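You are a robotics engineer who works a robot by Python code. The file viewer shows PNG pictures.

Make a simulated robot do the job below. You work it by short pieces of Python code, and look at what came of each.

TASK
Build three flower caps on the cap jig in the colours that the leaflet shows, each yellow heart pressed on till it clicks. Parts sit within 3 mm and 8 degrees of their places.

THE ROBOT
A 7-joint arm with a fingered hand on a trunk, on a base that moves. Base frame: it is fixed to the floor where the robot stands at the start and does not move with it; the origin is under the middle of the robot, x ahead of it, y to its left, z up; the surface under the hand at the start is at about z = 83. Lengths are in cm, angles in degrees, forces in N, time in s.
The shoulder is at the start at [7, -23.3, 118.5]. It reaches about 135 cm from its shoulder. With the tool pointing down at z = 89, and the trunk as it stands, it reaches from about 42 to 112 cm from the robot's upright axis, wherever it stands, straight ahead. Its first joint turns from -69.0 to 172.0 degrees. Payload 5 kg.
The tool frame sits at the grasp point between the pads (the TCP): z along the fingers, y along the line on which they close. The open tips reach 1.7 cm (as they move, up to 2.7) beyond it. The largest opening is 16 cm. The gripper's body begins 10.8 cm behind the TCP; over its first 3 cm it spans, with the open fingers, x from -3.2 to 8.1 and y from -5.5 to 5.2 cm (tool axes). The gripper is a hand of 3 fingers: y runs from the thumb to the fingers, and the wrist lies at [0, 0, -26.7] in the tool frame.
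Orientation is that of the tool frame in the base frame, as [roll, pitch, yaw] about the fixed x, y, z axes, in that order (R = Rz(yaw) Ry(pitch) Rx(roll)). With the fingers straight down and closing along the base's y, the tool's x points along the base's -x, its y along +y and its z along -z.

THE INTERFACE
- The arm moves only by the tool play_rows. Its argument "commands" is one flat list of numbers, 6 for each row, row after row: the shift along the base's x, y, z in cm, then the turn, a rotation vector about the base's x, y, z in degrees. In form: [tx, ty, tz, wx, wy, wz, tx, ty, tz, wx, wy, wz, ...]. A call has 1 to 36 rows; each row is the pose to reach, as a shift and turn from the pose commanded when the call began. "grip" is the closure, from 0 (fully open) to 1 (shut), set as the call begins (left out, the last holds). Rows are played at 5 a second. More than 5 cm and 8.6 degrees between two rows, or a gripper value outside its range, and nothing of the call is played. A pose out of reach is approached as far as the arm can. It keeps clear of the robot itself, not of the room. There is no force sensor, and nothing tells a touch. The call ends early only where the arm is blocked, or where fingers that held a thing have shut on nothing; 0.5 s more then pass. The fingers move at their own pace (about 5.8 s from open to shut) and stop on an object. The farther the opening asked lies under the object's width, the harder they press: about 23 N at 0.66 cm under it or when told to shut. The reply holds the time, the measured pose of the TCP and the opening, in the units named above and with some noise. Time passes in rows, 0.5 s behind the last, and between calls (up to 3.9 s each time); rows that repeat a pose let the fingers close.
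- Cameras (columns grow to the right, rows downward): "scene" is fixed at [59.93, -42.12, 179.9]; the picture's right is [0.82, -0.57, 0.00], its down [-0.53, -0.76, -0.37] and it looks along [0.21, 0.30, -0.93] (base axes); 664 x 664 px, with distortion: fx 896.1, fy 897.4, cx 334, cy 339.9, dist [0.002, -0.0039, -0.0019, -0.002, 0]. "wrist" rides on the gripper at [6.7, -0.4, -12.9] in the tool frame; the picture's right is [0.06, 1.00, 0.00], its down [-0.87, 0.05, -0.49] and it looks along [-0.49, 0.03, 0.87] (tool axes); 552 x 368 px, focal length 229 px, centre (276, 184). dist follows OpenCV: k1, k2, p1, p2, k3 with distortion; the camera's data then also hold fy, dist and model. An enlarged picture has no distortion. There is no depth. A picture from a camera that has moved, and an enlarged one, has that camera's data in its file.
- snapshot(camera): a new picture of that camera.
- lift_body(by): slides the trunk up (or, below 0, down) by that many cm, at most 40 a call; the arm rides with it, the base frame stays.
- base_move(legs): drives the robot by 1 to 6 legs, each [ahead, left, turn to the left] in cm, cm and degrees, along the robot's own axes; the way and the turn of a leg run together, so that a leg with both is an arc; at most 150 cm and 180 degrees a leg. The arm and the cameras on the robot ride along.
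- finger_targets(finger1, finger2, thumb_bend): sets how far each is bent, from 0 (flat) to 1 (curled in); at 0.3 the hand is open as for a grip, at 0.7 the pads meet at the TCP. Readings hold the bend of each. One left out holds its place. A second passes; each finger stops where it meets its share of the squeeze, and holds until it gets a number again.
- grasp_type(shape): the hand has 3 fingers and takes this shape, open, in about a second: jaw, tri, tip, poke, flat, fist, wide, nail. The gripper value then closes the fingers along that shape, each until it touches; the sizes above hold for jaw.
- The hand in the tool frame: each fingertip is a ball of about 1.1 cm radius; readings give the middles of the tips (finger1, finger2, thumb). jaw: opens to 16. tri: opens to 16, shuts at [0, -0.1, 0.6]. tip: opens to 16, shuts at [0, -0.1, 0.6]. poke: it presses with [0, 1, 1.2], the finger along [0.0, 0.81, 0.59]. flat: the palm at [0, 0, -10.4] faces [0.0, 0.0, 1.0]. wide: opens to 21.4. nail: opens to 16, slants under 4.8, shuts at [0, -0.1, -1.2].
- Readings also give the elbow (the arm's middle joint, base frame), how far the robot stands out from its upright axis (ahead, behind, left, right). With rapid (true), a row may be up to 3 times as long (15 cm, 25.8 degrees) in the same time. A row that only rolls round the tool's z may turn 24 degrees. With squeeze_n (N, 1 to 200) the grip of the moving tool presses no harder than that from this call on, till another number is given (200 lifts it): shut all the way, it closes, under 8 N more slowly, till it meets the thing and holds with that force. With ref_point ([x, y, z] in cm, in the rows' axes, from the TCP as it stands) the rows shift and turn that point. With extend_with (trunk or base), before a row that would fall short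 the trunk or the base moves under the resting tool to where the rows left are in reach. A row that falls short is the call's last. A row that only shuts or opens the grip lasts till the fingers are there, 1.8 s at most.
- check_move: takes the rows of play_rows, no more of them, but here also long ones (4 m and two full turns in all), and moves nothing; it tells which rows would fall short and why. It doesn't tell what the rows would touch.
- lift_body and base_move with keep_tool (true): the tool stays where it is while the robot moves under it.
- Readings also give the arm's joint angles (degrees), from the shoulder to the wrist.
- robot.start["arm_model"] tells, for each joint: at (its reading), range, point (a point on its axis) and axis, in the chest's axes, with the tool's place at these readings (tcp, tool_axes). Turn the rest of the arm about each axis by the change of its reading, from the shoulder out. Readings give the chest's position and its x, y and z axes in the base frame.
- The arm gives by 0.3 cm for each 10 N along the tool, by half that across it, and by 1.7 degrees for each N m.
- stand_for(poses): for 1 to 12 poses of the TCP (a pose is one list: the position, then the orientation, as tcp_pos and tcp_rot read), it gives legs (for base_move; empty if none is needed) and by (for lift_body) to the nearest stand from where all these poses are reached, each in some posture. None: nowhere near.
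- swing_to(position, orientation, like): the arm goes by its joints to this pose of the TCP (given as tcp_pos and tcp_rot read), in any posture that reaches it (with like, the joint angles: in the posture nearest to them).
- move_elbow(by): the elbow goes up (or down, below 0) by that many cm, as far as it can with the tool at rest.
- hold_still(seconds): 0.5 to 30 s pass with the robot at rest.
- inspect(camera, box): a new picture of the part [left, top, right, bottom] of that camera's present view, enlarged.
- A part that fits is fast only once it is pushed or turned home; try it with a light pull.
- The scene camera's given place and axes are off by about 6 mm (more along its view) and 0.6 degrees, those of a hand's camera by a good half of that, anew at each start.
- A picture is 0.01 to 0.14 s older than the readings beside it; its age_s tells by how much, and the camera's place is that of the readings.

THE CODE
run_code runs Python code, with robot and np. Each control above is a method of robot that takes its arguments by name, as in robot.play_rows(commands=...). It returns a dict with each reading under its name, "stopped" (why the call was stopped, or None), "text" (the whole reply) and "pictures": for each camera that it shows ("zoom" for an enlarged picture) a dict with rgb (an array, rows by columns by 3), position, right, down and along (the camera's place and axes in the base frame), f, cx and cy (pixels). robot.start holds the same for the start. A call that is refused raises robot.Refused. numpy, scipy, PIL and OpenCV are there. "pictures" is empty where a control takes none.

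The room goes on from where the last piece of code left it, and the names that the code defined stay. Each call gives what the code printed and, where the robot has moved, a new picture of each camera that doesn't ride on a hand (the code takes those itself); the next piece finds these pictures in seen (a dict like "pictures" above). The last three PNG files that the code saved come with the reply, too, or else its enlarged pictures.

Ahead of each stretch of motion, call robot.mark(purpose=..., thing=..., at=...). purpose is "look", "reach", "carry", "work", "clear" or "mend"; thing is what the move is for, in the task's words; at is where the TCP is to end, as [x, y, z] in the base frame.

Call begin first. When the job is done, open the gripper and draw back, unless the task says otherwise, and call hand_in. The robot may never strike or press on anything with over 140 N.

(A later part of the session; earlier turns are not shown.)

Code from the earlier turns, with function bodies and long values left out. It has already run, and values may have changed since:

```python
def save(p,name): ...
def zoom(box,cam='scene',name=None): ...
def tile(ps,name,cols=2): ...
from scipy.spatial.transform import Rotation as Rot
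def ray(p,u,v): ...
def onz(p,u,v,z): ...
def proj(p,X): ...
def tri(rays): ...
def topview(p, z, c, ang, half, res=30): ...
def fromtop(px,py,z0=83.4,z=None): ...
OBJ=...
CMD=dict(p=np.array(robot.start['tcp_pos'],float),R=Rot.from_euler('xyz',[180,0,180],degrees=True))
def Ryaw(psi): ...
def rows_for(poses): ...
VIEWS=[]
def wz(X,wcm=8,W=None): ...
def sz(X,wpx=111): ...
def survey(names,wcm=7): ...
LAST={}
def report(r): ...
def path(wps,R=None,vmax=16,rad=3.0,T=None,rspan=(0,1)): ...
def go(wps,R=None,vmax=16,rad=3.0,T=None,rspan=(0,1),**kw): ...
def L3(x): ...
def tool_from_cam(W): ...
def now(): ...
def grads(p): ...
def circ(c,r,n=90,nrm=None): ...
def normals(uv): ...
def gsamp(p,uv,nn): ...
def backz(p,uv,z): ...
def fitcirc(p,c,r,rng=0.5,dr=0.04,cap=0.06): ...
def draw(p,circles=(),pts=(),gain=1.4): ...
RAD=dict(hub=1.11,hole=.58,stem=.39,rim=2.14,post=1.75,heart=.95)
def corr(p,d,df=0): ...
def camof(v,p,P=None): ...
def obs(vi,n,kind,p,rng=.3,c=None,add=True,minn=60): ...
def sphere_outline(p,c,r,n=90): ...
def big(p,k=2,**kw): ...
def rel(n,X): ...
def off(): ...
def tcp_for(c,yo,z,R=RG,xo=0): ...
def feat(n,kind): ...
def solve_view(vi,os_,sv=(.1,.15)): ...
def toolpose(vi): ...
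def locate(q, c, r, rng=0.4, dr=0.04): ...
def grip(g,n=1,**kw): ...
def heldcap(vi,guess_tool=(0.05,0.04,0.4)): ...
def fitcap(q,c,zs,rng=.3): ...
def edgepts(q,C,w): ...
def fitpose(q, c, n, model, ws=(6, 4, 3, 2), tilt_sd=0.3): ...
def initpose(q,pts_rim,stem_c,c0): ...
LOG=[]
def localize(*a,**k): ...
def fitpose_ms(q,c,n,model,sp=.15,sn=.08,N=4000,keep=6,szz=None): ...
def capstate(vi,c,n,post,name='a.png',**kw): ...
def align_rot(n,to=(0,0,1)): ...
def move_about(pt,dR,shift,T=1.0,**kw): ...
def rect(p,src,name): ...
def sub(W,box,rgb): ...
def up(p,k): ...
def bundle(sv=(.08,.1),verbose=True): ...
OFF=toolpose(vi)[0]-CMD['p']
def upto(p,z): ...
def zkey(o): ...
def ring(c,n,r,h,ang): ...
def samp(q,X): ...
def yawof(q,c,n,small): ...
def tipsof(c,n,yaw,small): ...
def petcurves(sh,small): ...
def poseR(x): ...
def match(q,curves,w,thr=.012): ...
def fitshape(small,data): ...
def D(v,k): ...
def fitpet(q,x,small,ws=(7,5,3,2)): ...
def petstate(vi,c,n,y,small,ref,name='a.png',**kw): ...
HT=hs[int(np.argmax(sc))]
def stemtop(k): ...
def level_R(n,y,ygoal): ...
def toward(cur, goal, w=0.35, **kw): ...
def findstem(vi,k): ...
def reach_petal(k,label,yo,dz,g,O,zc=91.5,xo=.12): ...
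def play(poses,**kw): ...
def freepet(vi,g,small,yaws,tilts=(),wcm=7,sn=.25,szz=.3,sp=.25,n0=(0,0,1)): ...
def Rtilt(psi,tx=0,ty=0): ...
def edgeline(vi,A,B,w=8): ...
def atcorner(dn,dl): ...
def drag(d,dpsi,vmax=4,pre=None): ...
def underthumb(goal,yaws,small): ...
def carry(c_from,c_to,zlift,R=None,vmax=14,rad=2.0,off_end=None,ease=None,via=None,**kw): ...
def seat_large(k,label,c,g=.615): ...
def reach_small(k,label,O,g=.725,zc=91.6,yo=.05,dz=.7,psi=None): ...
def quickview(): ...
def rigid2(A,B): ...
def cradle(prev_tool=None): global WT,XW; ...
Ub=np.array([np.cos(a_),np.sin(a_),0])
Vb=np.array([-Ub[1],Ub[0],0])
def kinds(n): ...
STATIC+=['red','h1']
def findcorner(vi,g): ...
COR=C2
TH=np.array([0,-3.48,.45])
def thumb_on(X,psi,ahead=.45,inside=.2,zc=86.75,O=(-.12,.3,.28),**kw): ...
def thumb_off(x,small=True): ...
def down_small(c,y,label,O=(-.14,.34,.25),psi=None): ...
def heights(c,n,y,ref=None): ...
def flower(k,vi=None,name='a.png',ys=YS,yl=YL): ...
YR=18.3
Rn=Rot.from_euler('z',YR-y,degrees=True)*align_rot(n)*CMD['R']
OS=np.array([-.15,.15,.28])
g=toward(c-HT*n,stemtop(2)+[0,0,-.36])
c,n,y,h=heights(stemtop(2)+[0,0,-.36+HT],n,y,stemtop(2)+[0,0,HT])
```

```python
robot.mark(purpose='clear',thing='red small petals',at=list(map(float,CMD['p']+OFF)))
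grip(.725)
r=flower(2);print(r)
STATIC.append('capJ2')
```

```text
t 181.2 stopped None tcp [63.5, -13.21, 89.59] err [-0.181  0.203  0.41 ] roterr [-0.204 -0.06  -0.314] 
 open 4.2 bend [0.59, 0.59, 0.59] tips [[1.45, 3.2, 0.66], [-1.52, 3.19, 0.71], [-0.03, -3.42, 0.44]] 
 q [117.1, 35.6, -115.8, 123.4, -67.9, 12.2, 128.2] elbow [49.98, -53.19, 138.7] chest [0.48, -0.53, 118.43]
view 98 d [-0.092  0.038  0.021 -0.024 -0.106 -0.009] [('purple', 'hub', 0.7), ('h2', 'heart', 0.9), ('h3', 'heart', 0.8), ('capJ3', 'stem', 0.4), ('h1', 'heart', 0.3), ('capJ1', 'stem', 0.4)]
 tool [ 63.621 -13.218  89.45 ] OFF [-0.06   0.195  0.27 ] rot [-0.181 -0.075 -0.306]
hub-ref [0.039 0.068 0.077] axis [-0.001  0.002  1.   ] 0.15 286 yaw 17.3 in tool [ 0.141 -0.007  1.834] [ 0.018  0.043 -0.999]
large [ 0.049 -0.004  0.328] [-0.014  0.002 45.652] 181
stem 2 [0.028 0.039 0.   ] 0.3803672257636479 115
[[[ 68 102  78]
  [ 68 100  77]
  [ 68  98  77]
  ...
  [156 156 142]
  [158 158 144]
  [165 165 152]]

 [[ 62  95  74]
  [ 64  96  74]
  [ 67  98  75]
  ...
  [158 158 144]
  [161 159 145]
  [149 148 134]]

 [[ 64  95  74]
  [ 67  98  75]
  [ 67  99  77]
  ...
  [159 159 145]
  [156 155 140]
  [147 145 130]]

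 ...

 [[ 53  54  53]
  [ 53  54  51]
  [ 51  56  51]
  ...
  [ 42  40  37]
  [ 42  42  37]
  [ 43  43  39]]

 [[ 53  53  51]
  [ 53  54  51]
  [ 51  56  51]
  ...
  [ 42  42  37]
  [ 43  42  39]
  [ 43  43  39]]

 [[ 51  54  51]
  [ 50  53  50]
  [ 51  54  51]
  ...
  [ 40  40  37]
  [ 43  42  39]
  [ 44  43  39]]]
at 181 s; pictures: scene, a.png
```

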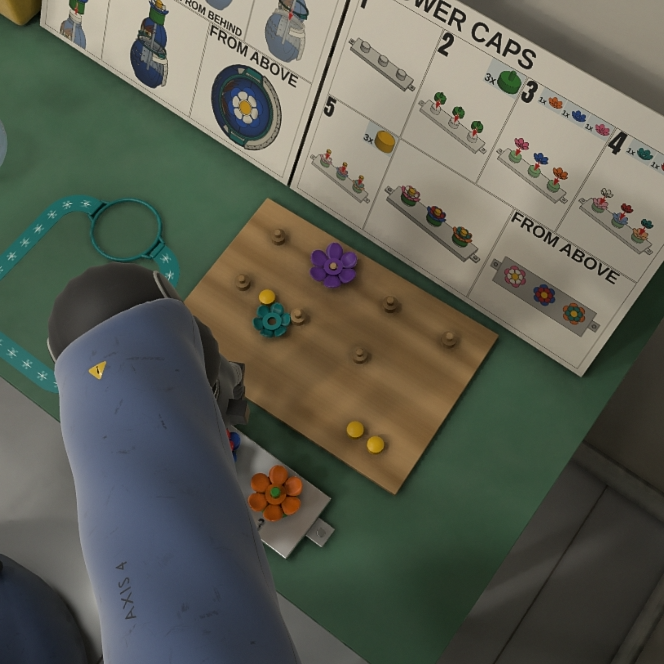

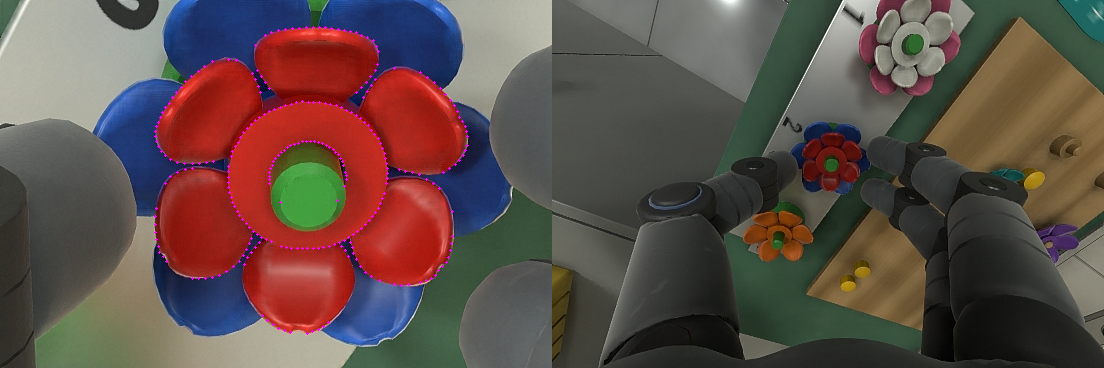

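```python
import dis
def brief(f):
    out=[]
    for i in dis.get_instructions(f):
        if i.opname in('RESUME','PRECALL','PUSH_NULL','CACHE','POP_TOP','COPY_FREE_VARS'): continue
        if i.opname.startswith('LOAD'): out.append(str(i.argrepr).replace('NULL + ','').replace('NULL|self + ','.').replace(' + NULL|self','').replace(' + NULL',''))
        elif i.opname.startswith('STORE'): out.append('=>'+str(i.argrepr)+';')
        elif i.opname.startswith('CALL'): out.append('CALL%s'%i.arg)
        elif i.opname=='BINARY_OP': out.append(i.argrepr)
        elif i.opname.startswith('BUILD_LIST'): out.append('L%s'%i.arg)
        else: out.append(i.opname+(':'+str(i.argrepr) if i.argrepr else ''))
    print(f.__name__,':',' '.join(out),'\n')
for f in [thumb_on,drag,underthumb,thumb_off,down_small,atcorner,toward,carry,Rtilt,grip]: brief(f)
print(TH,RAD,COR,Ub,Vb)
save(sz(OBJ['teal'],160),'a.png')
```

```text
thumb_on : Rtilt psi -4 CALL2 =>RD; Ryaw psi CALL1 apply L0 (0, 1, 0) LIST_EXTEND CALL1 =>yd; np array O CALL1 =>O; np r_ X None 2 BINARY_SLICE 85.95 BUILD_TUPLE BINARY_SUBSCR ahead, yd * + inside Ub * + =>ball; ball, RD apply TH CALL1 - =>T; go upto CMD 'p' BINARY_SUBSCR max CMD 'p' BINARY_SUBSCR 2 BINARY_SUBSCR 0.01 + zc 0.6 + CALL2 CALL2 upto T, O - zc 0.6 + CALL2 T, O - L3 RD BUILD_TUPLE 8 0.8 (0.15, 0.85) ('vmax', 'rad', 'rspan') BUILD_CONST_KEY_MAP kw DICT_MERGE CALL1 localize CALL0 =>vi; toolpose vi CALL1 UNPACK_SEQUENCE =>tp, tR; tp, tR apply TH CALL1 + ball - =>e; print 'thumb err' e CALL2 e RETURN_VALUE 

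drag : L0 =>P; CMD 'p' BINARY_SUBSCR copy CALL0 =>p0; CMD 'R' BINARY_SUBSCR =>R0_; pre POP_JUMP_IF_NONE:to L3 (0.45, 0.85, 1) GET_ITER k SWAP L0 SWAP GET_ITER FOR_ITER:to L2 =>k, p0; np array pre CALL1 k * + R0_ BUILD_TUPLE LIST_APPEND JUMP_BACKWARD:to L1 END_FOR =>P; =>k; p0, pre + =>p0; max 3 int np ceil 1.5 np linalg norm d CALL1 * vmax / 5 * CALL1 CALL1 CALL2 =>N; np arange 1 N 1 + CALL2 N / =>t; 3 t * t * 2 t 3 ** * - GET_ITER FOR_ITER:to L5 =>k; Rot from_euler 'z' dpsi, k * True ('degrees',) CALL3 R0_ * =>Rk, P; append p0, R0_ apply TH CALL1 + np array d CALL1 k * + Rk apply TH CALL1 - Rk BUILD_TUPLE CALL1 JUMP_BACKWARD:to L4 END_FOR play P CALL1 RETURN_VALUE SWAP SWAP =>k; RERAISE 

underthumb : localize CALL0 =>vi; toolpose vi CALL1 UNPACK_SEQUENCE =>tp, tR; tp, tR apply TH CALL1 + =>b; camof vi wz b L0 (0, 0, 1) LIST_EXTEND - small TO_BOOL POP_JUMP_IF_FALSE:to L1 6.5 JUMP_FORWARD:to L2 8 CALL2 CALL2 =>q; max yaws GET_ITER yy dx dy SWAP L0 SWAP GET_ITER FOR_ITER:to L8 =>yy; (0, 0.3) GET_ITER GET_ITER FOR_ITER:to L7 =>dx; (0, -0.3) GET_ITER GET_ITER FOR_ITER:to L6 =>dy; fitpet q np r_ goal 0 BINARY_SUBSCR dx + goal 1 BINARY_SUBSCR dy + 84.34 0 0 yy BUILD_TUPLE BINARY_SUBSCR small (12, 9, 7, 5, 3, 2) CALL4 LIST_APPEND JUMP_BACKWARD:to L5 END_FOR JUMP_BACKWARD:to L4 END_FOR JUMP_BACKWARD:to L3 END_FOR SWAP =>dy; =>dx; =>yy; <code object <lambda> at 0x7fc4a9e7b4b0, file "code72", line 20> MAKE_FUNCTION ('key',) CALL2 UNPACK_SEQUENCE =>x, E; print 'thumb' b 'part' x len E CALL1 'near' x None 3 BINARY_SLICE COR - Ub @ 'left' x None 3 BINARY_SLICE COR - UNARY_NEGATIVE Vb @ 'thumb near' b COR - Ub @ b COR - UNARY_NEGATIVE Vb @ CALL12 tile draw q, E 1.5 ('pts', 'gain') CALL3 VIEWS vi BINARY_SUBSCR 'W' BINARY_SUBSCR L2 'a.png' CALL2 vi, x BUILD_TUPLE RETURN_VALUE SWAP SWAP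 =>dy; =>dx; =>yy; RERAISE 

thumb_off : Rtilt x 5 BINARY_SUBSCR 30 + 90 - -2.5 CALL2 =>RO; np r_ x None 2 BINARY_SLICE 84.4 BUILD_TUPLE BINARY_SUBSCR RO apply L0 (0.05, 0.05, 2.8) LIST_EXTEND CALL1 - =>T; np array L0 (-0.15, 0.33, 0.3) LIST_EXTEND CALL1 =>O; 0.05 Ub * =>s; CMD 'p' BINARY_SUBSCR s 0.5 * + L0 (0, 0, 0.15) LIST_EXTEND + CMD 'R' BINARY_SUBSCR BUILD_TUPLE CMD 'p' BINARY_SUBSCR s + L0 (0, 0, 0.4) LIST_EXTEND + CMD 'R' BINARY_SUBSCR BUILD_TUPLE L2 =>first; CMD 'p' BINARY_SUBSCR copy CALL0 =>p0, first; -1 BINARY_SUBSCR 0 BINARY_SUBSCR CMD 'p' =>; path upto CMD 'p' BINARY_SUBSCR 87.4 CALL2 upto T, O - 87.4 CALL2 T, O - L3 RO 6 0.7 (0.2, 0.9) ('vmax', 'rad', 'rspan') CALL5 =>P, p0; CMD 'p' =>; play first, P + CALL1 localize CALL0 =>vi; petstate vi np r_ x None 2 BINARY_SLICE 84.4 BUILD_TUPLE BINARY_SUBSCR L0 (0, 0, 1) LIST_EXTEND x 5 BINARY_SUBSCR small np r_ x None 2 BINARY_SLICE 84.4 BUILD_TUPLE BINARY_SUBSCR CALL6 UNPACK_SEQUENCE =>c, n; =>y; print 'near' c COR - Ub @ 'left' c COR - UNARY_NEGATIVE Vb @ CALL4 c, n y BUILD_TUPLE RETURN_VALUE 

down_small : Rtilt psi POP_JUMP_IF_NOT_NONE:to L1 y 30 + 90 - JUMP_FORWARD:to L2 psi -3.7 CALL2 =>RO; c, RO apply L0 (0.06, 0.02, 0.925) LIST_EXTEND CALL1 - =>T; robot mark 'mend' label L3 T CALL1 ('purpose', 'thing', 'at') CALL3 go T np array O CALL1 - L1 RO 3 ('vmax',) CALL3 heights c L0 (0, 0, 1) LIST_EXTEND y CALL3 RETURN_VALUE 

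atcorner : COR dn Ub * + dl Vb * - L0 (0, 0, 84.34) LIST_EXTEND + RETURN_VALUE 

toward : w OFF * 1 w - OS * + =>oe; CMD 'p' BINARY_SUBSCR np array goal CALL1 np array cur CALL1 - + OFF + oe - RETURN_VALUE 

carry : R POP_JUMP_IF_NOT_NONE:to L1 CMD 'R' BINARY_SUBSCR JUMP_FORWARD:to L2 R =>R, off_end; POP_JUMP_IF_NOT_NONE:to L3 OFF0 JUMP_FORWARD:to L4 np array off_end CALL1 =>oe; CMD 'p' BINARY_SUBSCR OFF + =>tp, R; CMD 'R' BINARY_SUBSCR inv CALL0 * apply np array c_from CALL1 tp - CALL1 =>o; np array c_to CALL1 o - oe - =>end; CMD 'p' BINARY_SUBSCR copy CALL0 =>p0; np r_ ease POP_JUMP_IF_NONE:to L5 ease JUMP_FORWARD:to L6 (0, 0) 0 BUILD_TUPLE BINARY_SUBSCR =>e; p0, e + 0 0 zlift, c_from 2 BINARY_SUBSCR - L3 + =>a; end 0 0 zlift, c_to 2 BINARY_SUBSCR - L3 + =>b; ease POP_JUMP_IF_NOT_NONE:to L7 L0 JUMP_FORWARD:to L8 p0, e + L0 (0, 0, 0.15) LIST_EXTEND + CMD 'R' BINARY_SUBSCR BUILD_TUPLE p0, e + L0 (0, 0, 0.4) LIST_EXTEND + CMD 'R' BINARY_SUBSCR BUILD_TUPLE p0, e + L0 (0, 0, 0.7) LIST_EXTEND + CMD 'R' BINARY_SUBSCR BUILD_TUPLE L3 =>first; first TO_BOOL POP_JUMP_IF_FALSE:to L9 first -1 BINARY_SUBSCR 0 BINARY_SUBSCR CMD 'p' =>; via POP_JUMP_IF_NOT_NONE:to L10 L0 JUMP_FORWARD:to L13 (0.25, 0.5, 0.75) GET_ITER t SWAP L0 SWAP GET_ITER FOR_ITER:to L12 =>t; 1 t - 2 ** a * 2 t * 1 t - * upto via a 2 BINARY_SUBSCR CALL2 * + t t * b * + LIST_APPEND JUMP_BACKWARD:to L11 END_FOR SWAP =>t; =>mid; path a L1 mid + b end L0 (0, 0, 0.2) LIST_EXTEND + L2 + R, vmax rad (0.1, 0.9) ('vmax', 'rad', 'rspan') CALL5 =>P; p0 CMD 'p' =>; play first P + end L0 (0, 0, 0.07) LIST_EXTEND + R BUILD_TUPLE end, R BUILD_TUPLE L2 + BUILD_TUPLE BUILD_MAP kw DICT_MERGE CALL1 RETURN_VALUE SWAP SWAP =>t; RERAISE PUSH_EXC_INFO p0 CMD 'p' =>; RERAISE COPY POP_EXCEPT RERAISE 

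Rtilt : Ryaw psi CALL1 Rot from_euler 'xy' tx, ty L2 True ('degrees',) CALL3 * RETURN_VALUE 

grip : play CMD 'p' BINARY_SUBSCR copy CALL0 CMD 'R' BINARY_SUBSCR BUILD_TUPLE L1 n * BUILD_TUPLE 'grip' g BUILD_MAP kw DICT_MERGE CALL1 RETURN_VALUE 

[ 0.   -3.48  0.45] {'hub': np.float64(1.103991236673785), 'hole': 0.58, 'stem': np.float64(0.3787399808634127), 'rim': np.float64(2.0873933397283486), 'post': np.float64(1.6767385383037061), 'heart': np.float64(0.9228399093765517), 'ped': np.float64(0.8962378134931048)} [64.788  3.008  0.   ] [0.928 0.372 0.   ] [-0.372  0.928  0.   ]
at 181 s; pictures: a.png
```

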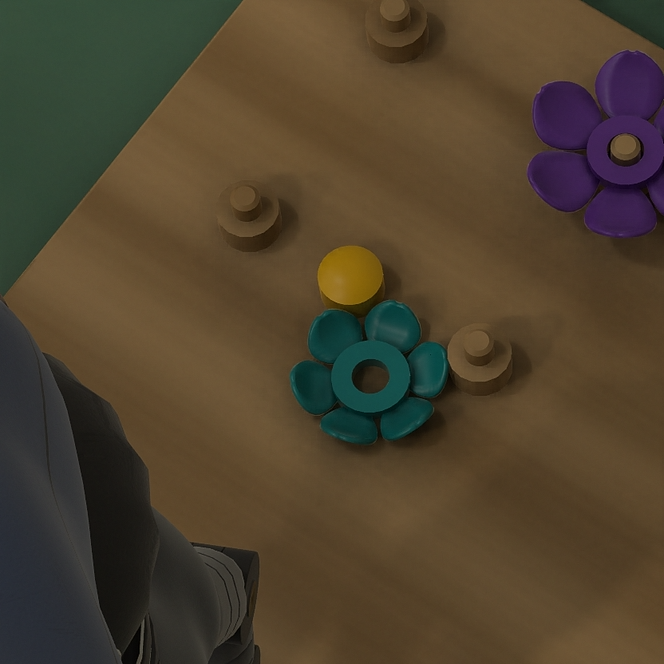

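```python
for i in range(70,99):
    try:
        tp,tR=toolpose(i);b=tp+tR.apply(TH)
        yv=tR.apply([0,1,0])
        print(i,np.round(tp,2),'psi',round(np.degrees(np.arctan2(-yv[0],yv[1])),1),'tx',round(np.degrees(np.arcsin(yv[2])),1),'thumb',np.round(b,2),'near',round((b-COR)@Ub,2),'left',round(-(b-COR)@Vb,2))
    except Exception as e: print(i,e)
print(VIEWS[90].keys())
print(robot.start['arm_model'])
```

```text
70 [ 82.98 -12.87  85.72] psi -38.9 tx 1.3 thumb [ 80.81 -15.58  85.18] near 7.95 left 23.21
71 [ 82.98 -12.88  85.71] psi -38.9 tx 1.3 thumb [ 80.81 -15.58  85.18] near 7.95 left 23.22
72 [ 82.97 -12.84  85.71] psi -38.8 tx 1.3 thumb [ 80.79 -15.54  85.18] near 7.95 left 23.17
73 [ 82.98 -12.86  85.71] psi -38.8 tx 1.3 thumb [ 80.81 -15.57  85.18] near 7.95 left 23.21
74 [ 82.95 -12.92  85.84] psi -38.9 tx 1.1 thumb [ 80.78 -15.62  85.32] near 7.9 left 23.24
75 [ 82.92 -12.97  86.5 ] psi -38.8 tx 1.3 thumb [ 80.75 -15.67  85.97] near 7.86 left 23.28
76 [ 82.89 -12.89  88.25] psi -37.3 tx -8.1 thumb [ 80.69 -15.63  88.3 ] near 7.82 left 23.22
77 [69.75  0.47 86.55] psi -28.6 tx -7.9 thumb [68.   -2.57 86.59] near 0.9 left 6.37
78 [70.35  0.66 86.23] psi -30.0 tx -2.0 thumb [68.56 -2.34 85.91] near 1.51 left 6.37
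79 [71.06  1.87 86.3 ] psi -30.0 tx -2.2 thumb [69.28 -1.13 85.99] near 2.62 left 5.51
80 [71.08  1.88 86.33] psi -30.0 tx -2.1 thumb [69.29 -1.12 86.01] near 2.64 left 5.51
81 [69.43  6.27 86.58] psi 1.9 tx 3.8 thumb [69.55  2.83 85.89] near 4.36 left 1.94
82 [67.1   5.31 86.33] psi -5.8 tx 4.3 thumb [66.76  1.89 85.62] near 1.41 left 1.77
83 [66.38  6.43 86.41] psi -10.2 tx 4.0 thumb [65.77  3.04 85.72] near 0.92 left 0.34
84 [65.6   2.21 87.18] psi -9.3 tx 2.6 thumb [65.04 -1.2  86.58] near -1.34 left 4.0
85 [65.62  2.39 85.32] psi -8.8 tx 3.8 thumb [65.1  -1.01 84.64] near -1.21 left 3.84
86 [65.63  2.4  85.37] psi -8.8 tx 3.9 thumb [65.1  -1.   84.68] near -1.2 left 3.83
87 [65.64  2.28 86.86] psi -9.0 tx 3.8 thumb [65.11 -1.12 86.18] near -1.24 left 3.95
88 [60.86 -5.16 90.01] psi -39.8 tx 2.4 thumb [58.64 -7.81 89.42] near -9.74 left 7.75
89 [60.89 -5.13 89.45] psi -39.9 tx 2.7 thumb [58.68 -7.78 88.84] near -9.69 left 7.74
90 [60.82 -5.1  89.44] psi -39.9 tx 2.7 thumb [58.61 -7.75 88.83] near -9.74 left 7.68
91 [76.95  3.13 86.43] psi -44.6 tx 3.6 thumb [74.53  0.67 85.76] near 8.17 left 5.8
92 [76.95  3.14 86.44] psi -44.6 tx 3.6 thumb [74.53  0.68 85.77] near 8.17 left 5.79
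93 [76.91  2.96 86.25] psi -44.6 tx 3.6 thumb [74.49  0.51 85.59] near 8.08 left 5.94
94 [76.91  2.93 86.35] psi -44.6 tx 3.6 thumb [74.5   0.47 85.68] near 8.07 left 5.97
95 [76.89  2.98 87.95] psi -44.5 tx 3.6 thumb [74.48  0.53 87.28] near 8.07 left 5.91
96 [ 63.63 -13.25  90.09] psi -42.7 tx 2.4 thumb [ 61.28 -15.79  89.5 ] near -10.25 left 16.14
97 [ 63.63 -13.21  89.45] psi -42.7 tx 2.4 thumb [ 61.27 -15.74  88.85] near -10.24 left 16.09
98 [ 63.62 -13.22  89.45] psi -42.7 tx 2.4 thumb [ 61.27 -15.75  88.85] near -10.25 left 16.1
dict_keys(['W', 'cmd', 'z'])
{'at': [117.33, 5.29, -96.18, 95.63, -83.71, 26.51, 90.35], 'range': [[-66.0, 170.0], [-23.0, 147.0], [-147.0, 147.0], [2.0, 144.0], [-84.0, 84.0], [-115.0, 115.0], [-172.0, 172.0]], 'point': [[6.44, -14.37, 0.1], [6.44, -23.16, 0.12], [21.31, -24.71, 7.89], [56.49, -24.57, 25.83], [61.71, 17.62, 23.32], [65.99, 17.63, 14.93], [66.03, 17.62, 9.43]], 'axis': [[0.0, -1.0, 0.0013], [0.4633, -0.0012, -0.8862], [0.8824, -0.0915, 0.4615], [-0.4518, 0.1084, 0.8855], [0.891, 0.0061, 0.4539], [-0.006, 1.0, -0.0016], [0.0085, -0.0016, -1.0]], 'slides': [False, False, False, False, False, False, False], 'tcp': [66.21, 17.59, -11.74], 'tool_axes': [[-1.0, 0.0, -0.0085], [0.0001, 1.0, -0.0016], [0.0085, -0.0016, -1.0]]}
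at 181 s; pictures: none, as the robot has not moved
```

```python
for i in (81,82,83): print(i,len(VIEWS[i]['z']), type(VIEWS[i]['W']), list(VIEWS[i]['W'].keys()))
import cv2
from PIL import Image
ims=[]
for i in (81,82,83,84):
    im=np.array(VIEWS[i]['W']['rgb'])[100:240,130:340]
    ims.append(cv2.resize(np.clip(im*1.5,0,255).astype(np.uint8),None,fx=3,fy=3,interpolation=cv2.INTER_CUBIC))
Image.fromarray(np.vstack([np.hstack(ims[:2]),np.hstack(ims[2:])])).save('a.png')
# peg height from scene zoom
q=camof('s',sz(OBJ['red'],111));save(q,'b.png')
print(proj(q,np.array([[76.9,3.0,84.96],[76.9,3.0,85.6],[76.9,3.0,83.9]])))
```

```text
81 8 <class 'dict'> ['position', 'right', 'down', 'along', 'f', 'cx', 'cy', 'age_s', 'rgb']
82 8 <class 'dict'> ['position', 'right', 'down', 'along', 'f', 'cx', 'cy', 'age_s', 'rgb']
83 9 <class 'dict'> ['position', 'right', 'down', 'along', 'f', 'cx', 'cy', 'age_s', 'rgb']
[[392.779 409.037]
 [389.662 394.668]
 [397.866 432.485]]
at 181 s; pictures: a.png, b.png
```

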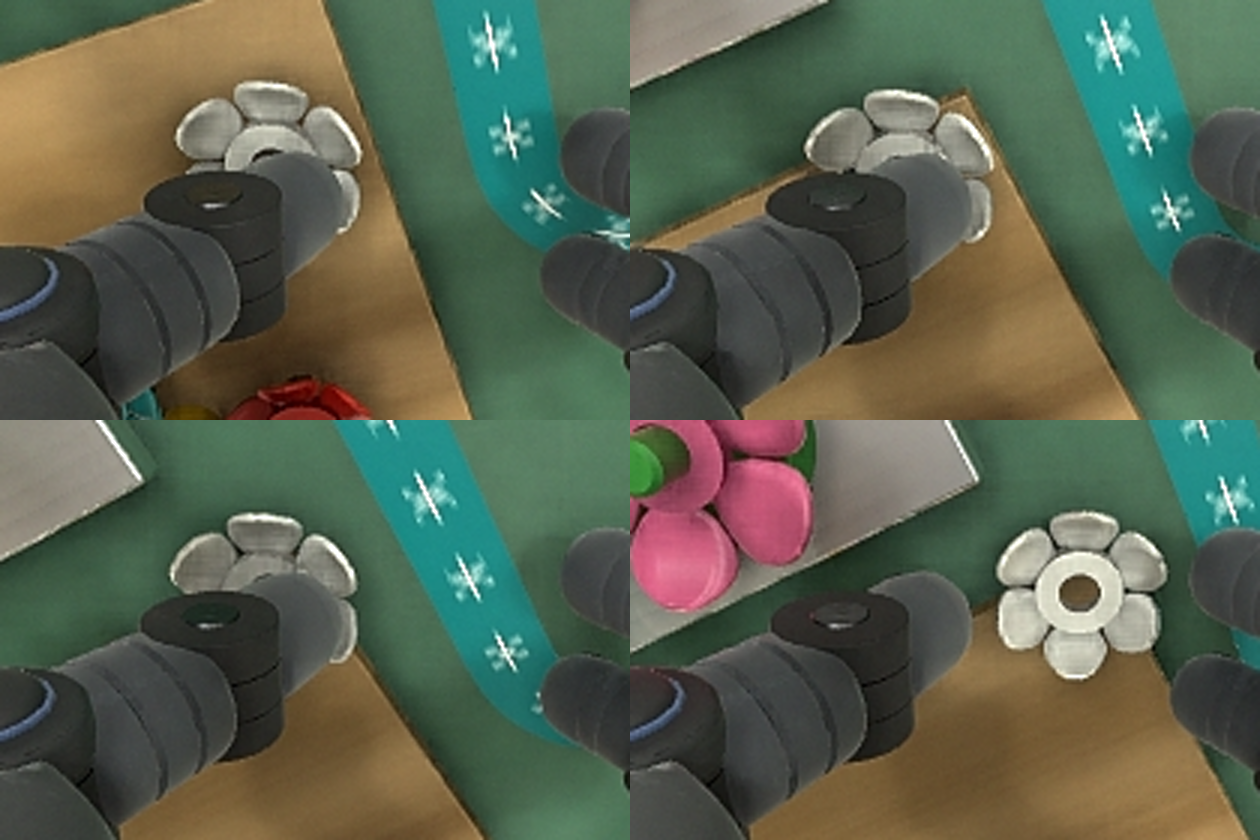

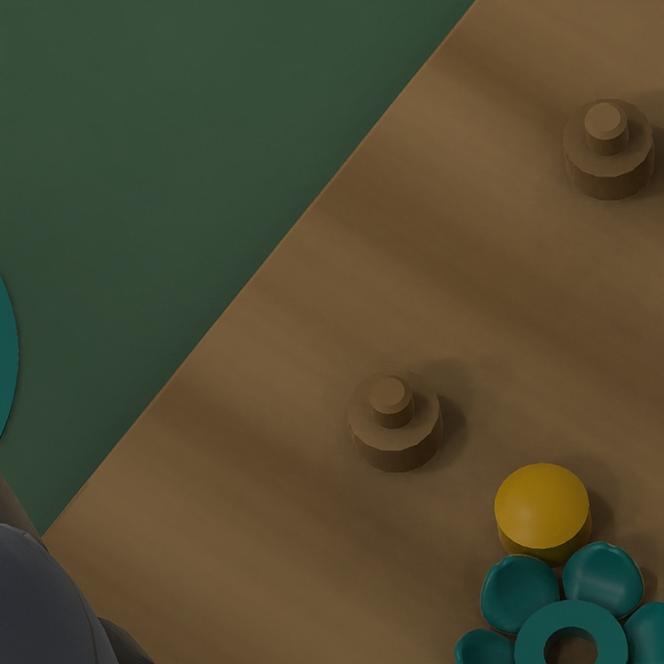

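```python
X=OBJ['teal'].copy();psi=-28
RD=Rtilt(psi,-18);yd=Ryaw(psi).apply([0,1,0]);O=np.array([-.1,.25,.28])
TH=np.array([0,-3.52,.45])
ball=np.r_[X[:2],86.05]+.15*yd+.15*Ub
T=ball-RD.apply(TH)
for f in ([1.5,3.3,.6],[-1.5,3.3,.6]): print('finger',T+RD.apply(f))
robot.mark(purpose='mend',thing='teal small petals',at=list(map(float,T)))
p0=CMD['p'].copy();E=T-O
mid=p0+(E-p0)*.55
go([upto(p0,91.3),upto(mid,91.3),E+[0,0,1.8],E],RD,vmax=14,rad=1.5,rspan=(.15,.85),grip=.71)
TH=np.array(LAST['fingertips'][2])*[0,1,0]+[0,0,.45]
STATIC.remove('teal')
vi=localize();tp,tR=toolpose(vi);e=tp+tR.apply(TH)-ball;print('thumb err',e)
vi,x=underthumb(X,[35.3],True)
```

```text
finger [79.024  3.5   88.015]
finger [81.673  2.091 88.015]
t 184.2 stopped None tcp [78.81, -0.01, 87.71] err [-0.078  0.379  0.424] roterr [-0.088  0.047  0.1  ] 
 open 4.42 bend [0.58, 0.59, 0.59] tips [[1.52, 3.45, 0.61], [-1.45, 3.28, 0.74], [-0.04, -3.46, 0.53]] 
 q [110.0, 28.1, -114.1, 105.9, -54.0, 8.0, 107.3] elbow [55.63, -46.64, 134.7] chest [0.53, -0.27, 118.42]
view 99 d [ 0.091 -0.02   0.037 -0.331 -0.027 -0.136] [('purple', 'hub', 0.8), ('h2', 'heart', 0.4), ('ped_pink', 'ped', 0.7), ('h1', 'heart', 0.5)]
 tool [78.862 -0.067 87.585] OFF [-0.026  0.323  0.299] rot [-0.144 -0.165  0.029]
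thumb err [0.107 0.119 0.04 ]
view 100 d [ 0.095 -0.023  0.04  -0.337 -0.041 -0.138] [('purple', 'hub', 0.9), ('h2', 'heart', 0.4), ('ped_pink', 'ped', 0.7), ('h1', 'heart', 0.5)]
 tool [78.863 -0.065 87.582] OFF [-0.024  0.324  0.297] rot [-0.157 -0.164  0.023]
thumb [77.389 -2.852 86.089] part [77.073 -3.172 84.404  0.032  0.021 33.78 ] 171 near 9.099883952523022 left 10.310703365586505 thumb near 9.5126507589906 10.131680220965919
at 184 s; pictures: scene, a.png
```

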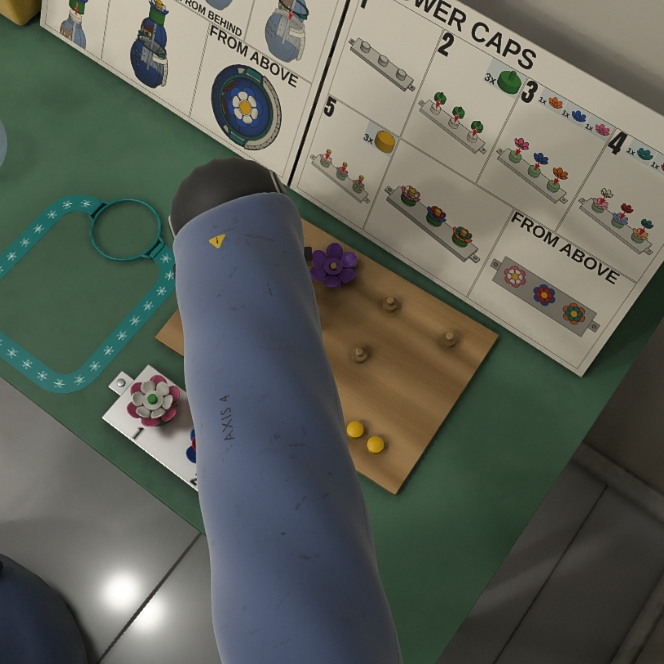

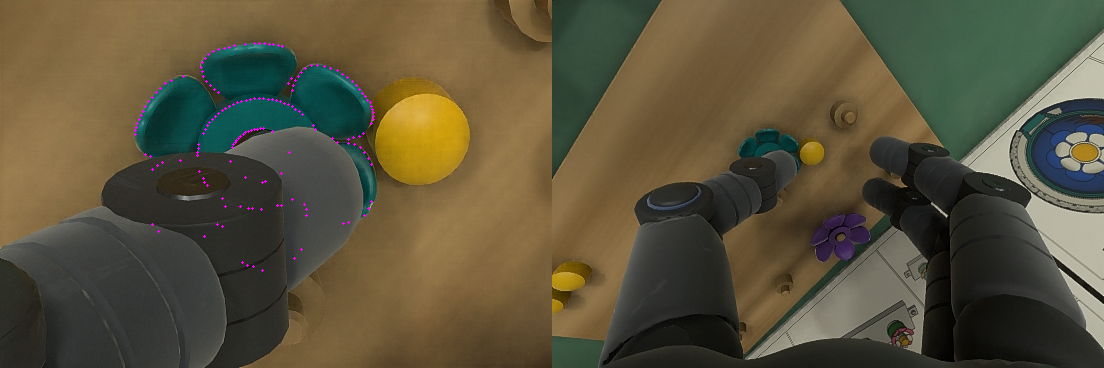

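```python
def drag2(d,ctrl,psi0,psi1,tx0,tx1,pre,vmax=4.5):
    P=[];p0=CMD['p'].copy();R0_=CMD['R']
    for k in (.45,.85,1): P.append((p0+np.array(pre)*k,R0_))
    b0=p0+pre+R0_.apply(TH)
    N=int(np.ceil(1.5*np.linalg.norm(d)/vmax*5));t=np.arange(1,N+1)/N
    for k in 3*t*t-2*t**3:
        ps=psi0+(psi1-psi0)*k;u=np.clip((k-.6)/.4,0,1)
        tx=tx0+(tx1-tx0)*u;Rk=Rtilt(ps,tx)
        b=b0+2*k*(1-k)*np.array(ctrl)+k*k*np.array(d)+Ryaw(ps).apply([0,1,0])*1.25*np.radians(tx-tx0)
        P.append((b-Rk.apply(TH),Rk))
    return P
d=atcorner(1.15,2.2)-x[:3];d[2]=0
P=drag2(d,[-4.5,-.1,0],-28,-7,-18,-4,np.array([-.05,-.05,-.48]))
peg=np.array([76.9,3.0,86.0])
print(len(P),min(np.linalg.norm(p+OFF+R_.apply(f)-peg) for p,R_ in P for f in ([1.5,3.4,.6],[-1.5,3.3,.7])))
robot.mark(purpose='mend',thing='teal small petals',at=list(map(float,P[-1][0]+OFF)))
play(P)
vi,x=underthumb(atcorner(1.15,2.2),[40,50,58],True)
```

```text
22 1.549814685637504
t 189.0 stopped None tcp [67.24, 5.26, 86.38] err [-0.174  0.218  0.381] roterr [-0.286  0.135  0.3  ] 
 open 4.56 bend [0.58, 0.59, 0.59] tips [[1.52, 3.45, 0.61], [-1.45, 3.28, 0.74], [-0.08, -3.58, 0.51]] 
 q [113.2, 16.3, -114.9, 110.8, -61.8, 13.7, 100.4] elbow [58.12, -35.8, 138.71] chest [0.59, -0.38, 118.43]
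view 101 d [-0.031  0.228  0.035  0.234  0.516  0.322] [('purple', 'hub', 1.1), ('ped_orange', 'ped', 0.5), ('h1', 'heart', 0.6), ('capJ1', 'stem', 0.3)]
 tool [67.531  5.28  86.533] OFF [0.117 0.238 0.534] rot [0.484 0.265 0.147]
thumb [67.12   1.89  85.816] part [66.849  1.177 84.356  0.005 -0.015 56.638] 185 near 1.2310606510240567 left 2.4669220860817593 thumb near 1.7479745088683285 1.9058102354317725
at 190 s; pictures: scene, a.png
```

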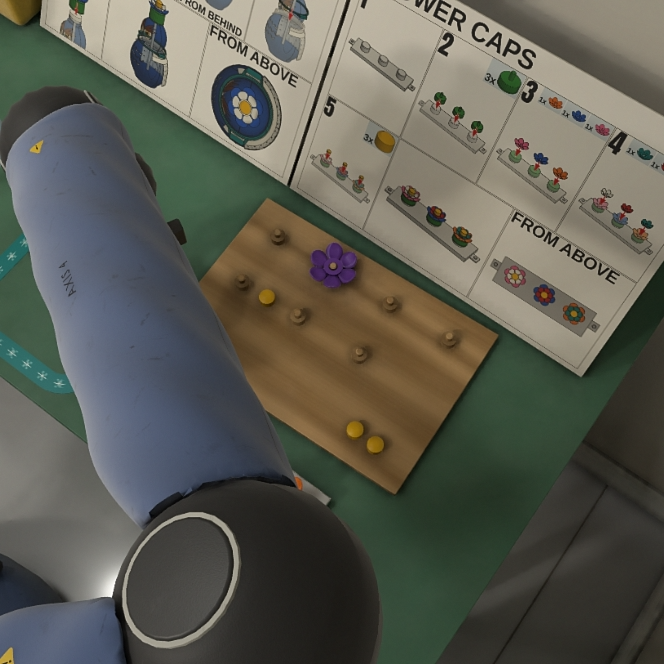

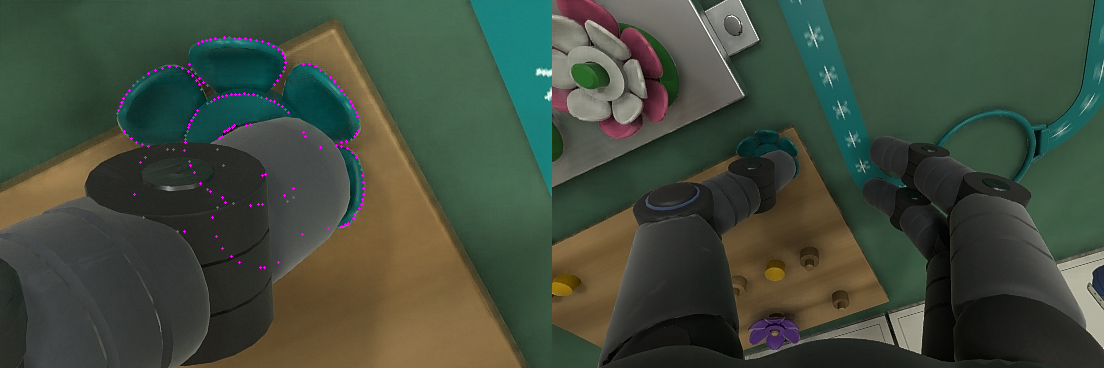

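```python
q_old=q
q2=camof('s',sz(OBJ['red'],111))
a=cv2.cvtColor(np.array(q_old['rgb']),cv2.COLOR_RGB2GRAY).astype(np.float32);b=cv2.cvtColor(np.array(q2['rgb']),cv2.COLOR_RGB2GRAY).astype(np.float32)
for nm,(u,v) in {'redpeg':(395,420),'orangepeg':(600,148),'h1':(542,495)}.items():
    t=a[v-45:v+45,u-45:u+45];r=cv2.matchTemplate(b[v-63:v+63,u-63:u+63],t,cv2.TM_CCOEFF_NORMED);_,m,_,l=cv2.minMaxLoc(r)
    du,dv=l[0]-18,l[1]-18;print(nm,m,du,dv,onz(q2,u+du,v+dv,85)-onz(q2,u,v,85))
for k in ['purple','h1','h2','h3','ped_orange','ped_pink','ped_blue','ped_teal','ped_white']:
    qq=camof('s',sz(OBJ[k]));r=RAD['hub'] if k=='purple' else RAD['heart'] if k[0]=='h' else RAD['ped']
    try:
        o=fitcirc(qq,OBJ[k],r);print(k,[np.round(z,3) for z in o[:3]] ,np.round(OBJ[k],3))
    except Exception as e: print(k,e)
save(q2,'a.png')
brief(localize)
```

```text
redpeg 0.8244789242744446 -1 0 [-0.016  0.011  0.   ]
orangepeg 0.953471302986145 -1 0 [-0.017  0.011  0.   ]
h1 0.90147465467453 -1 0 [-0.016  0.011  0.   ]
purple slice(None, 3, None)
h1 slice(None, 3, None)
h2 slice(None, 3, None)
h3 slice(None, 3, None)
ped_orange slice(None, 3, None)
ped_pink slice(None, 3, None)
ped_blue slice(None, 3, None)
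ped_teal slice(None, 3, None)
ped_white slice(None, 3, None)
localize : _loc a BUILD_MAP k DICT_MERGE CALL1 =>vi; LOG append dict vi OFF copy CALL0 CMD 'p' BINARY_SUBSCR copy CALL0 LAST 'joint angles' BINARY_SUBSCR LAST 'clock' BINARY_SUBSCR ('vi', 'off', 'cmd', 'q', 't') CALL5 CALL1 vi RETURN_VALUE
at 190 s; pictures: a.png
```

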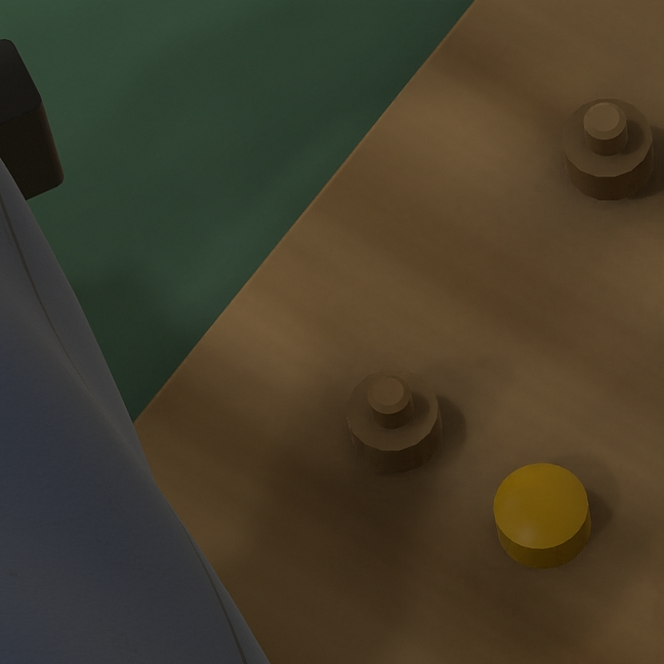

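```python
tp,tR=toolpose(vi);b=tp+tR.apply(TH)
q=camof(vi,wz(b-[0,0,1],6.5))
print('corner',onz(q,334,20,83.9),COR)
pts=[COR+[0,0,83.9]+t*Ub for t in np.arange(0,6,.25)]+[COR+[0,0,83.9]-t*Vb for t in np.arange(0,7,.25)]
save(big(q,2,pts=proj(q,np.array(pts))),'a.png') if False else None
im=np.clip(np.array(q['rgb'])*1.5,0,255).astype(np.uint8);im=cv2.resize(im,None,fx=2,fy=2,interpolation=cv2.INTER_CUBIC)
for u,v in proj(q,np.array(pts)): cv2.circle(im,(int(u*2),int(v*2)),2,(255,0,255),-1)
Image.fromarray(im).save('a.png')
print([ (l['vi'],np.round(l['off'],2)) for l in LOG if 80<=l['vi']<=88])
```

```text
corner [64.696  3.022 83.9  ] [64.788  3.008  0.   ]
[(80, array([-0.07,  0.28,  0.29])), (81, array([-0.06,  0.41,  0.21])), (82, array([-0.1 ,  0.36,  0.29])), (83, array([-0.1 ,  0.41,  0.37])), (84, array([-0.18,  0.33,  0.29])), (85, array([-0.15,  0.43,  0.21])), (86, array([-0.14,  0.44,  0.26])), (87, array([-0.12,  0.32,  0.25])), (88, array([-0.12,  0.14,  0.17]))]
at 190 s; pictures: a.png
```

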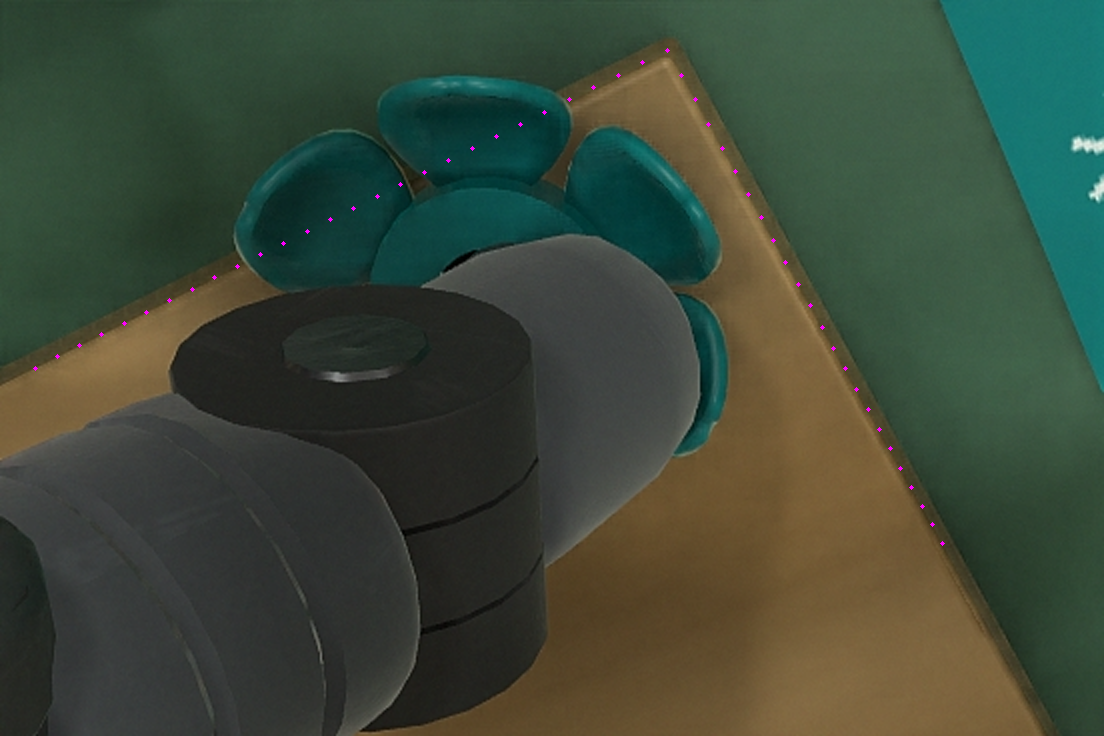

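```python
d=atcorner(.55,.86)-x[:3];d[2]=0
OFF[:]=[-.1,.37,.3]
robot.mark(purpose='mend',thing='teal small petals',at=list(map(float,CMD['p']+OFF+d)))
drag(d,-6,vmax=3)
vi,x=underthumb(atcorner(.55,.86),[45,52,58],True)
```

```text
t 191.6 stopped None tcp [66.32, 6.39, 86.54] err [-0.216  0.172  0.541] roterr [-0.434 -0.106  0.299] 
 open 4.47 bend [0.58, 0.59, 0.59] tips [[1.52, 3.45, 0.61], [-1.45, 3.28, 0.74], [-0.08, -3.58, 0.51]] 
 q [113.0, 15.2, -114.1, 111.5, -62.2, 12.9, 108.0] elbow [58.09, -34.48, 138.32] chest [0.58, -0.37, 118.4]
 drop ped_teal ped 1.7
view 102 d [ 0.123 -0.002  0.034 -0.028  0.016 -0.077] [('purple', 'hub', 0.8), ('h2', 'heart', 0.3), ('h3', 'heart', 0.4), ('ped_orange', 'ped', 1.3), ('h1', 'heart', 0.6), ('capJ1', 'stem', 0.3)]
 tool [66.488  6.525 86.415] OFF [-0.048  0.307  0.416] rot [-0.297 -0.139  0.355]
thumb [65.741  3.185 85.74 ] part [65.776  2.012 84.023 -0.011  0.07  52.302] 171 near 0.54672272075421 left 1.2920336772727998 thumb near 0.9504306989704798 0.19098145277263878
at 192 s; pictures: scene, a.png
```

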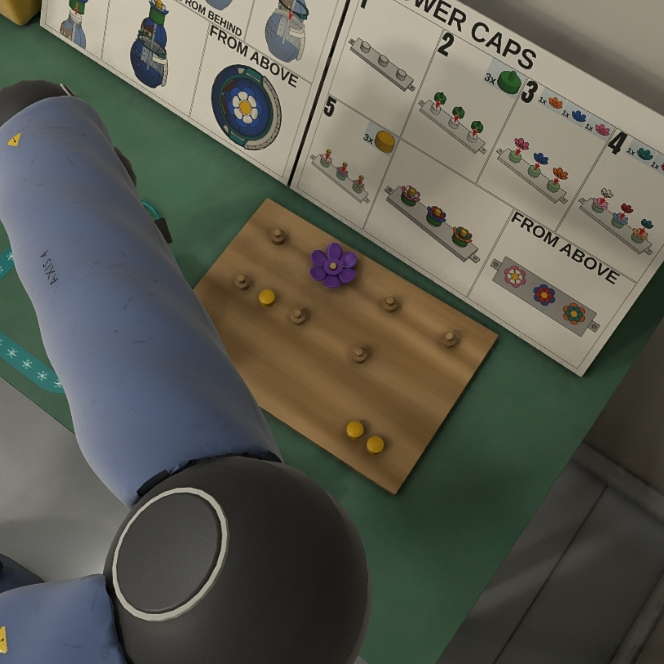

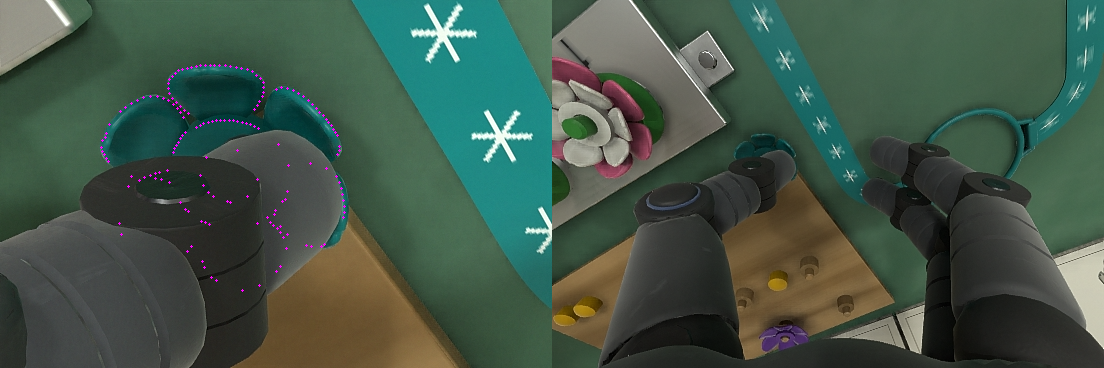

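```python
brief(fitpet)
tp,tR=toolpose(vi);b=tp+tR.apply(TH)
q=camof(vi,wz(b-[0,0,1],6.5))
for x0 in ([65.64,2.13,84.36,0,0,52],[65.6,2.3,84.36,0,0,50],[65.7,2.2,84.36,0,0,54]):
    xx,E=fitpet(q,np.array(x0,float),True,(7,5,3,2));print(xx,len(E),(xx[:3]-COR)@Ub,-(xx[:3]-COR)@Vb)
pts=[COR+[0,0,83.9]+t*Ub for t in np.arange(0,6,.25)]+[COR+[0,0,83.9]-t*Vb for t in np.arange(0,7,.25)]
im=np.clip(np.array(q['rgb'])*2.0,0,255).astype(np.uint8);im=cv2.resize(im,None,fx=2,fy=2,interpolation=cv2.INTER_CUBIC)
for u,v in proj(q,np.array(pts)): cv2.circle(im,(int(u*2),int(v*2)),2,(255,0,255),-1)
Image.fromarray(im).save('a.png')
```

```text
fitpet : MAKE_CELL:q MAKE_CELL:E MAKE_CELL:N MAKE_CELL:P MAKE_CELL:ok petcurves SH small BINARY_SUBSCR small CALL2 circ L0 (0, 0, 0) LIST_EXTEND RAD 'hub' BINARY_SUBSCR 90 CALL3 circ L0 (0, 0, 0) LIST_EXTEND 0.531 60 CALL3 L2 + =>base; np concatenate base CALL1 =>P; np array x float CALL2 =>x; grads q CALL1 ws GET_ITER FOR_ITER:to L4 =>w; match q base GET_ITER C SWAP L0 SWAP GET_ITER FOR_ITER:to L3 =>C; poseR x CALL1 apply C CALL1 x None 3 BINARY_SLICE + LIST_APPEND JUMP_BACKWARD:to L2 END_FOR SWAP =>C; w CALL3 UNPACK_SEQUENCE =>E; =>N; =>ok; least_squares E N P ok q BUILD_TUPLE <code object <lambda> at 0x7fc4aa09cd50, file "code46", line 36> MAKE_FUNCTION SET_FUNCTION_ATTRIBUTE:closure x 'cauchy' 0.8 L0 (1, 1, 1, 0.3, 0.3, 20) LIST_EXTEND ('loss', 'f_scale', 'x_scale') CALL5 =>s, s; x =>x; JUMP_BACKWARD:to L1 END_FOR x E ok BINARY_SUBSCR np abs s fun CALL1 1.2 COMPARE_OP:< BINARY_SUBSCR BUILD_TUPLE RETURN_VALUE SWAP SWAP =>C; RERAISE 

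[65.761  2.04  84.141 -0.043  0.053 52.401] 157 0.5427477106602476 1.260804051990134
[65.73   2.122 84.189 -0.017 -0.018 53.703] 147 0.5444371299979931 1.1729171178359143
[65.713  2.093 84.251 -0.017  0.028 52.976] 154 0.5175901050879294 1.1938063905830416
at 192 s; pictures: a.png
```

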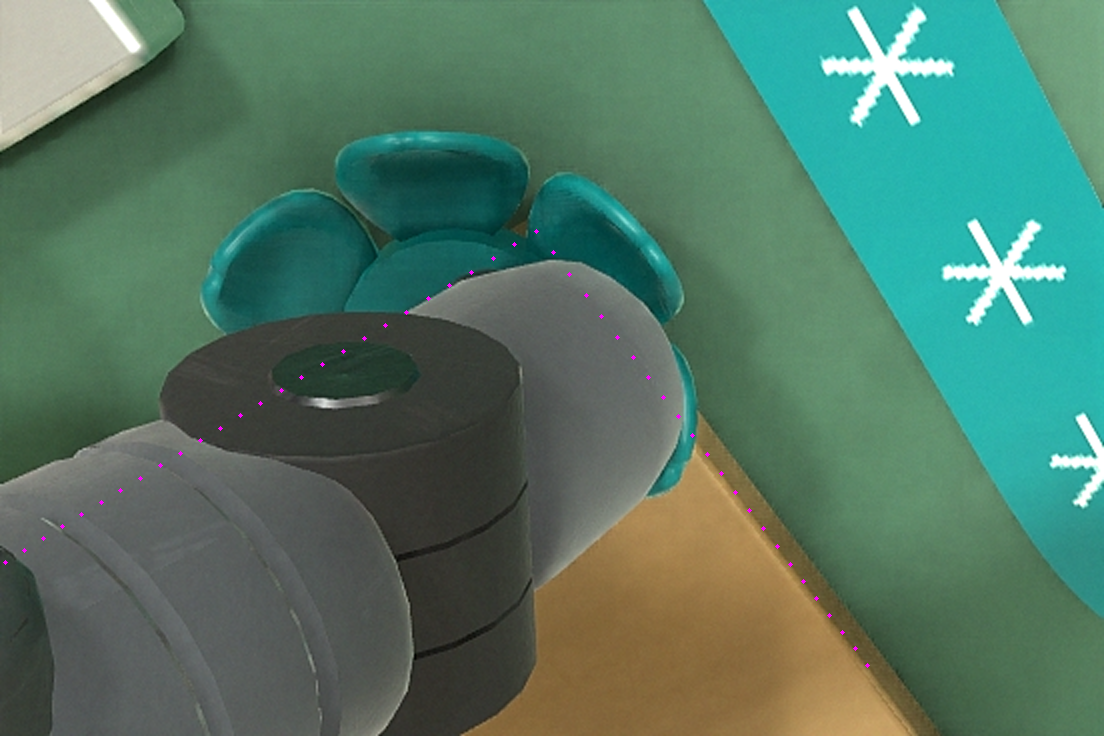

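```python
x=np.array([65.66,2.15,84.36,0,0,52.5]);x[:3]+=.1*Vb
robot.mark(purpose='mend',thing='teal small petals',at=[65.6,2.3,85.3])
c,n,y=thumb_off(x)
```

```text
t 194.0 stopped None tcp [65.72, 1.98, 87.13] err [-0.08   0.244  0.235] roterr [-0.086  0.112  0.   ] 
 open 4.64 bend [0.58, 0.59, 0.58] tips [[1.52, 3.45, 0.61], [-1.45, 3.28, 0.74], [0.05, -3.45, 0.45]] 
 q [114.6, 18.8, -115.4, 114.5, -62.9, 13.5, 101.7] elbow [57.13, -38.35, 139.89] chest [0.59, -0.27, 118.49]
 drop purple hub 1.4
view 103 d [-0.158 -0.032  0.125 -0.147 -0.016 -0.037] [('h3', 'heart', 0.7), ('ped_orange', 'ped', 0.4), ('ped_pink', 'ped', 0.5), ('ped_teal', 'ped', 0.8), ('h1', 'heart', 1.1), ('capJ1', 'stem', 0.5), ('capJ2', 'stem', 0.7)]
 tool [65.739  2.078 87.124] OFF [-0.061  0.343  0.229] rot [-0.019 -0.212 -0.022]
hub-ref [ 0.051 -0.067 -0.032] axis [ 0.004 -0.003  1.   ] 0.27 315 yaw 53.9 in tool [ 0.087 -0.032  2.757] [-0.008  0.041 -0.999]
near 0.5128399448806401 left 1.101860978205176
at 194 s; pictures: scene, a.png
```

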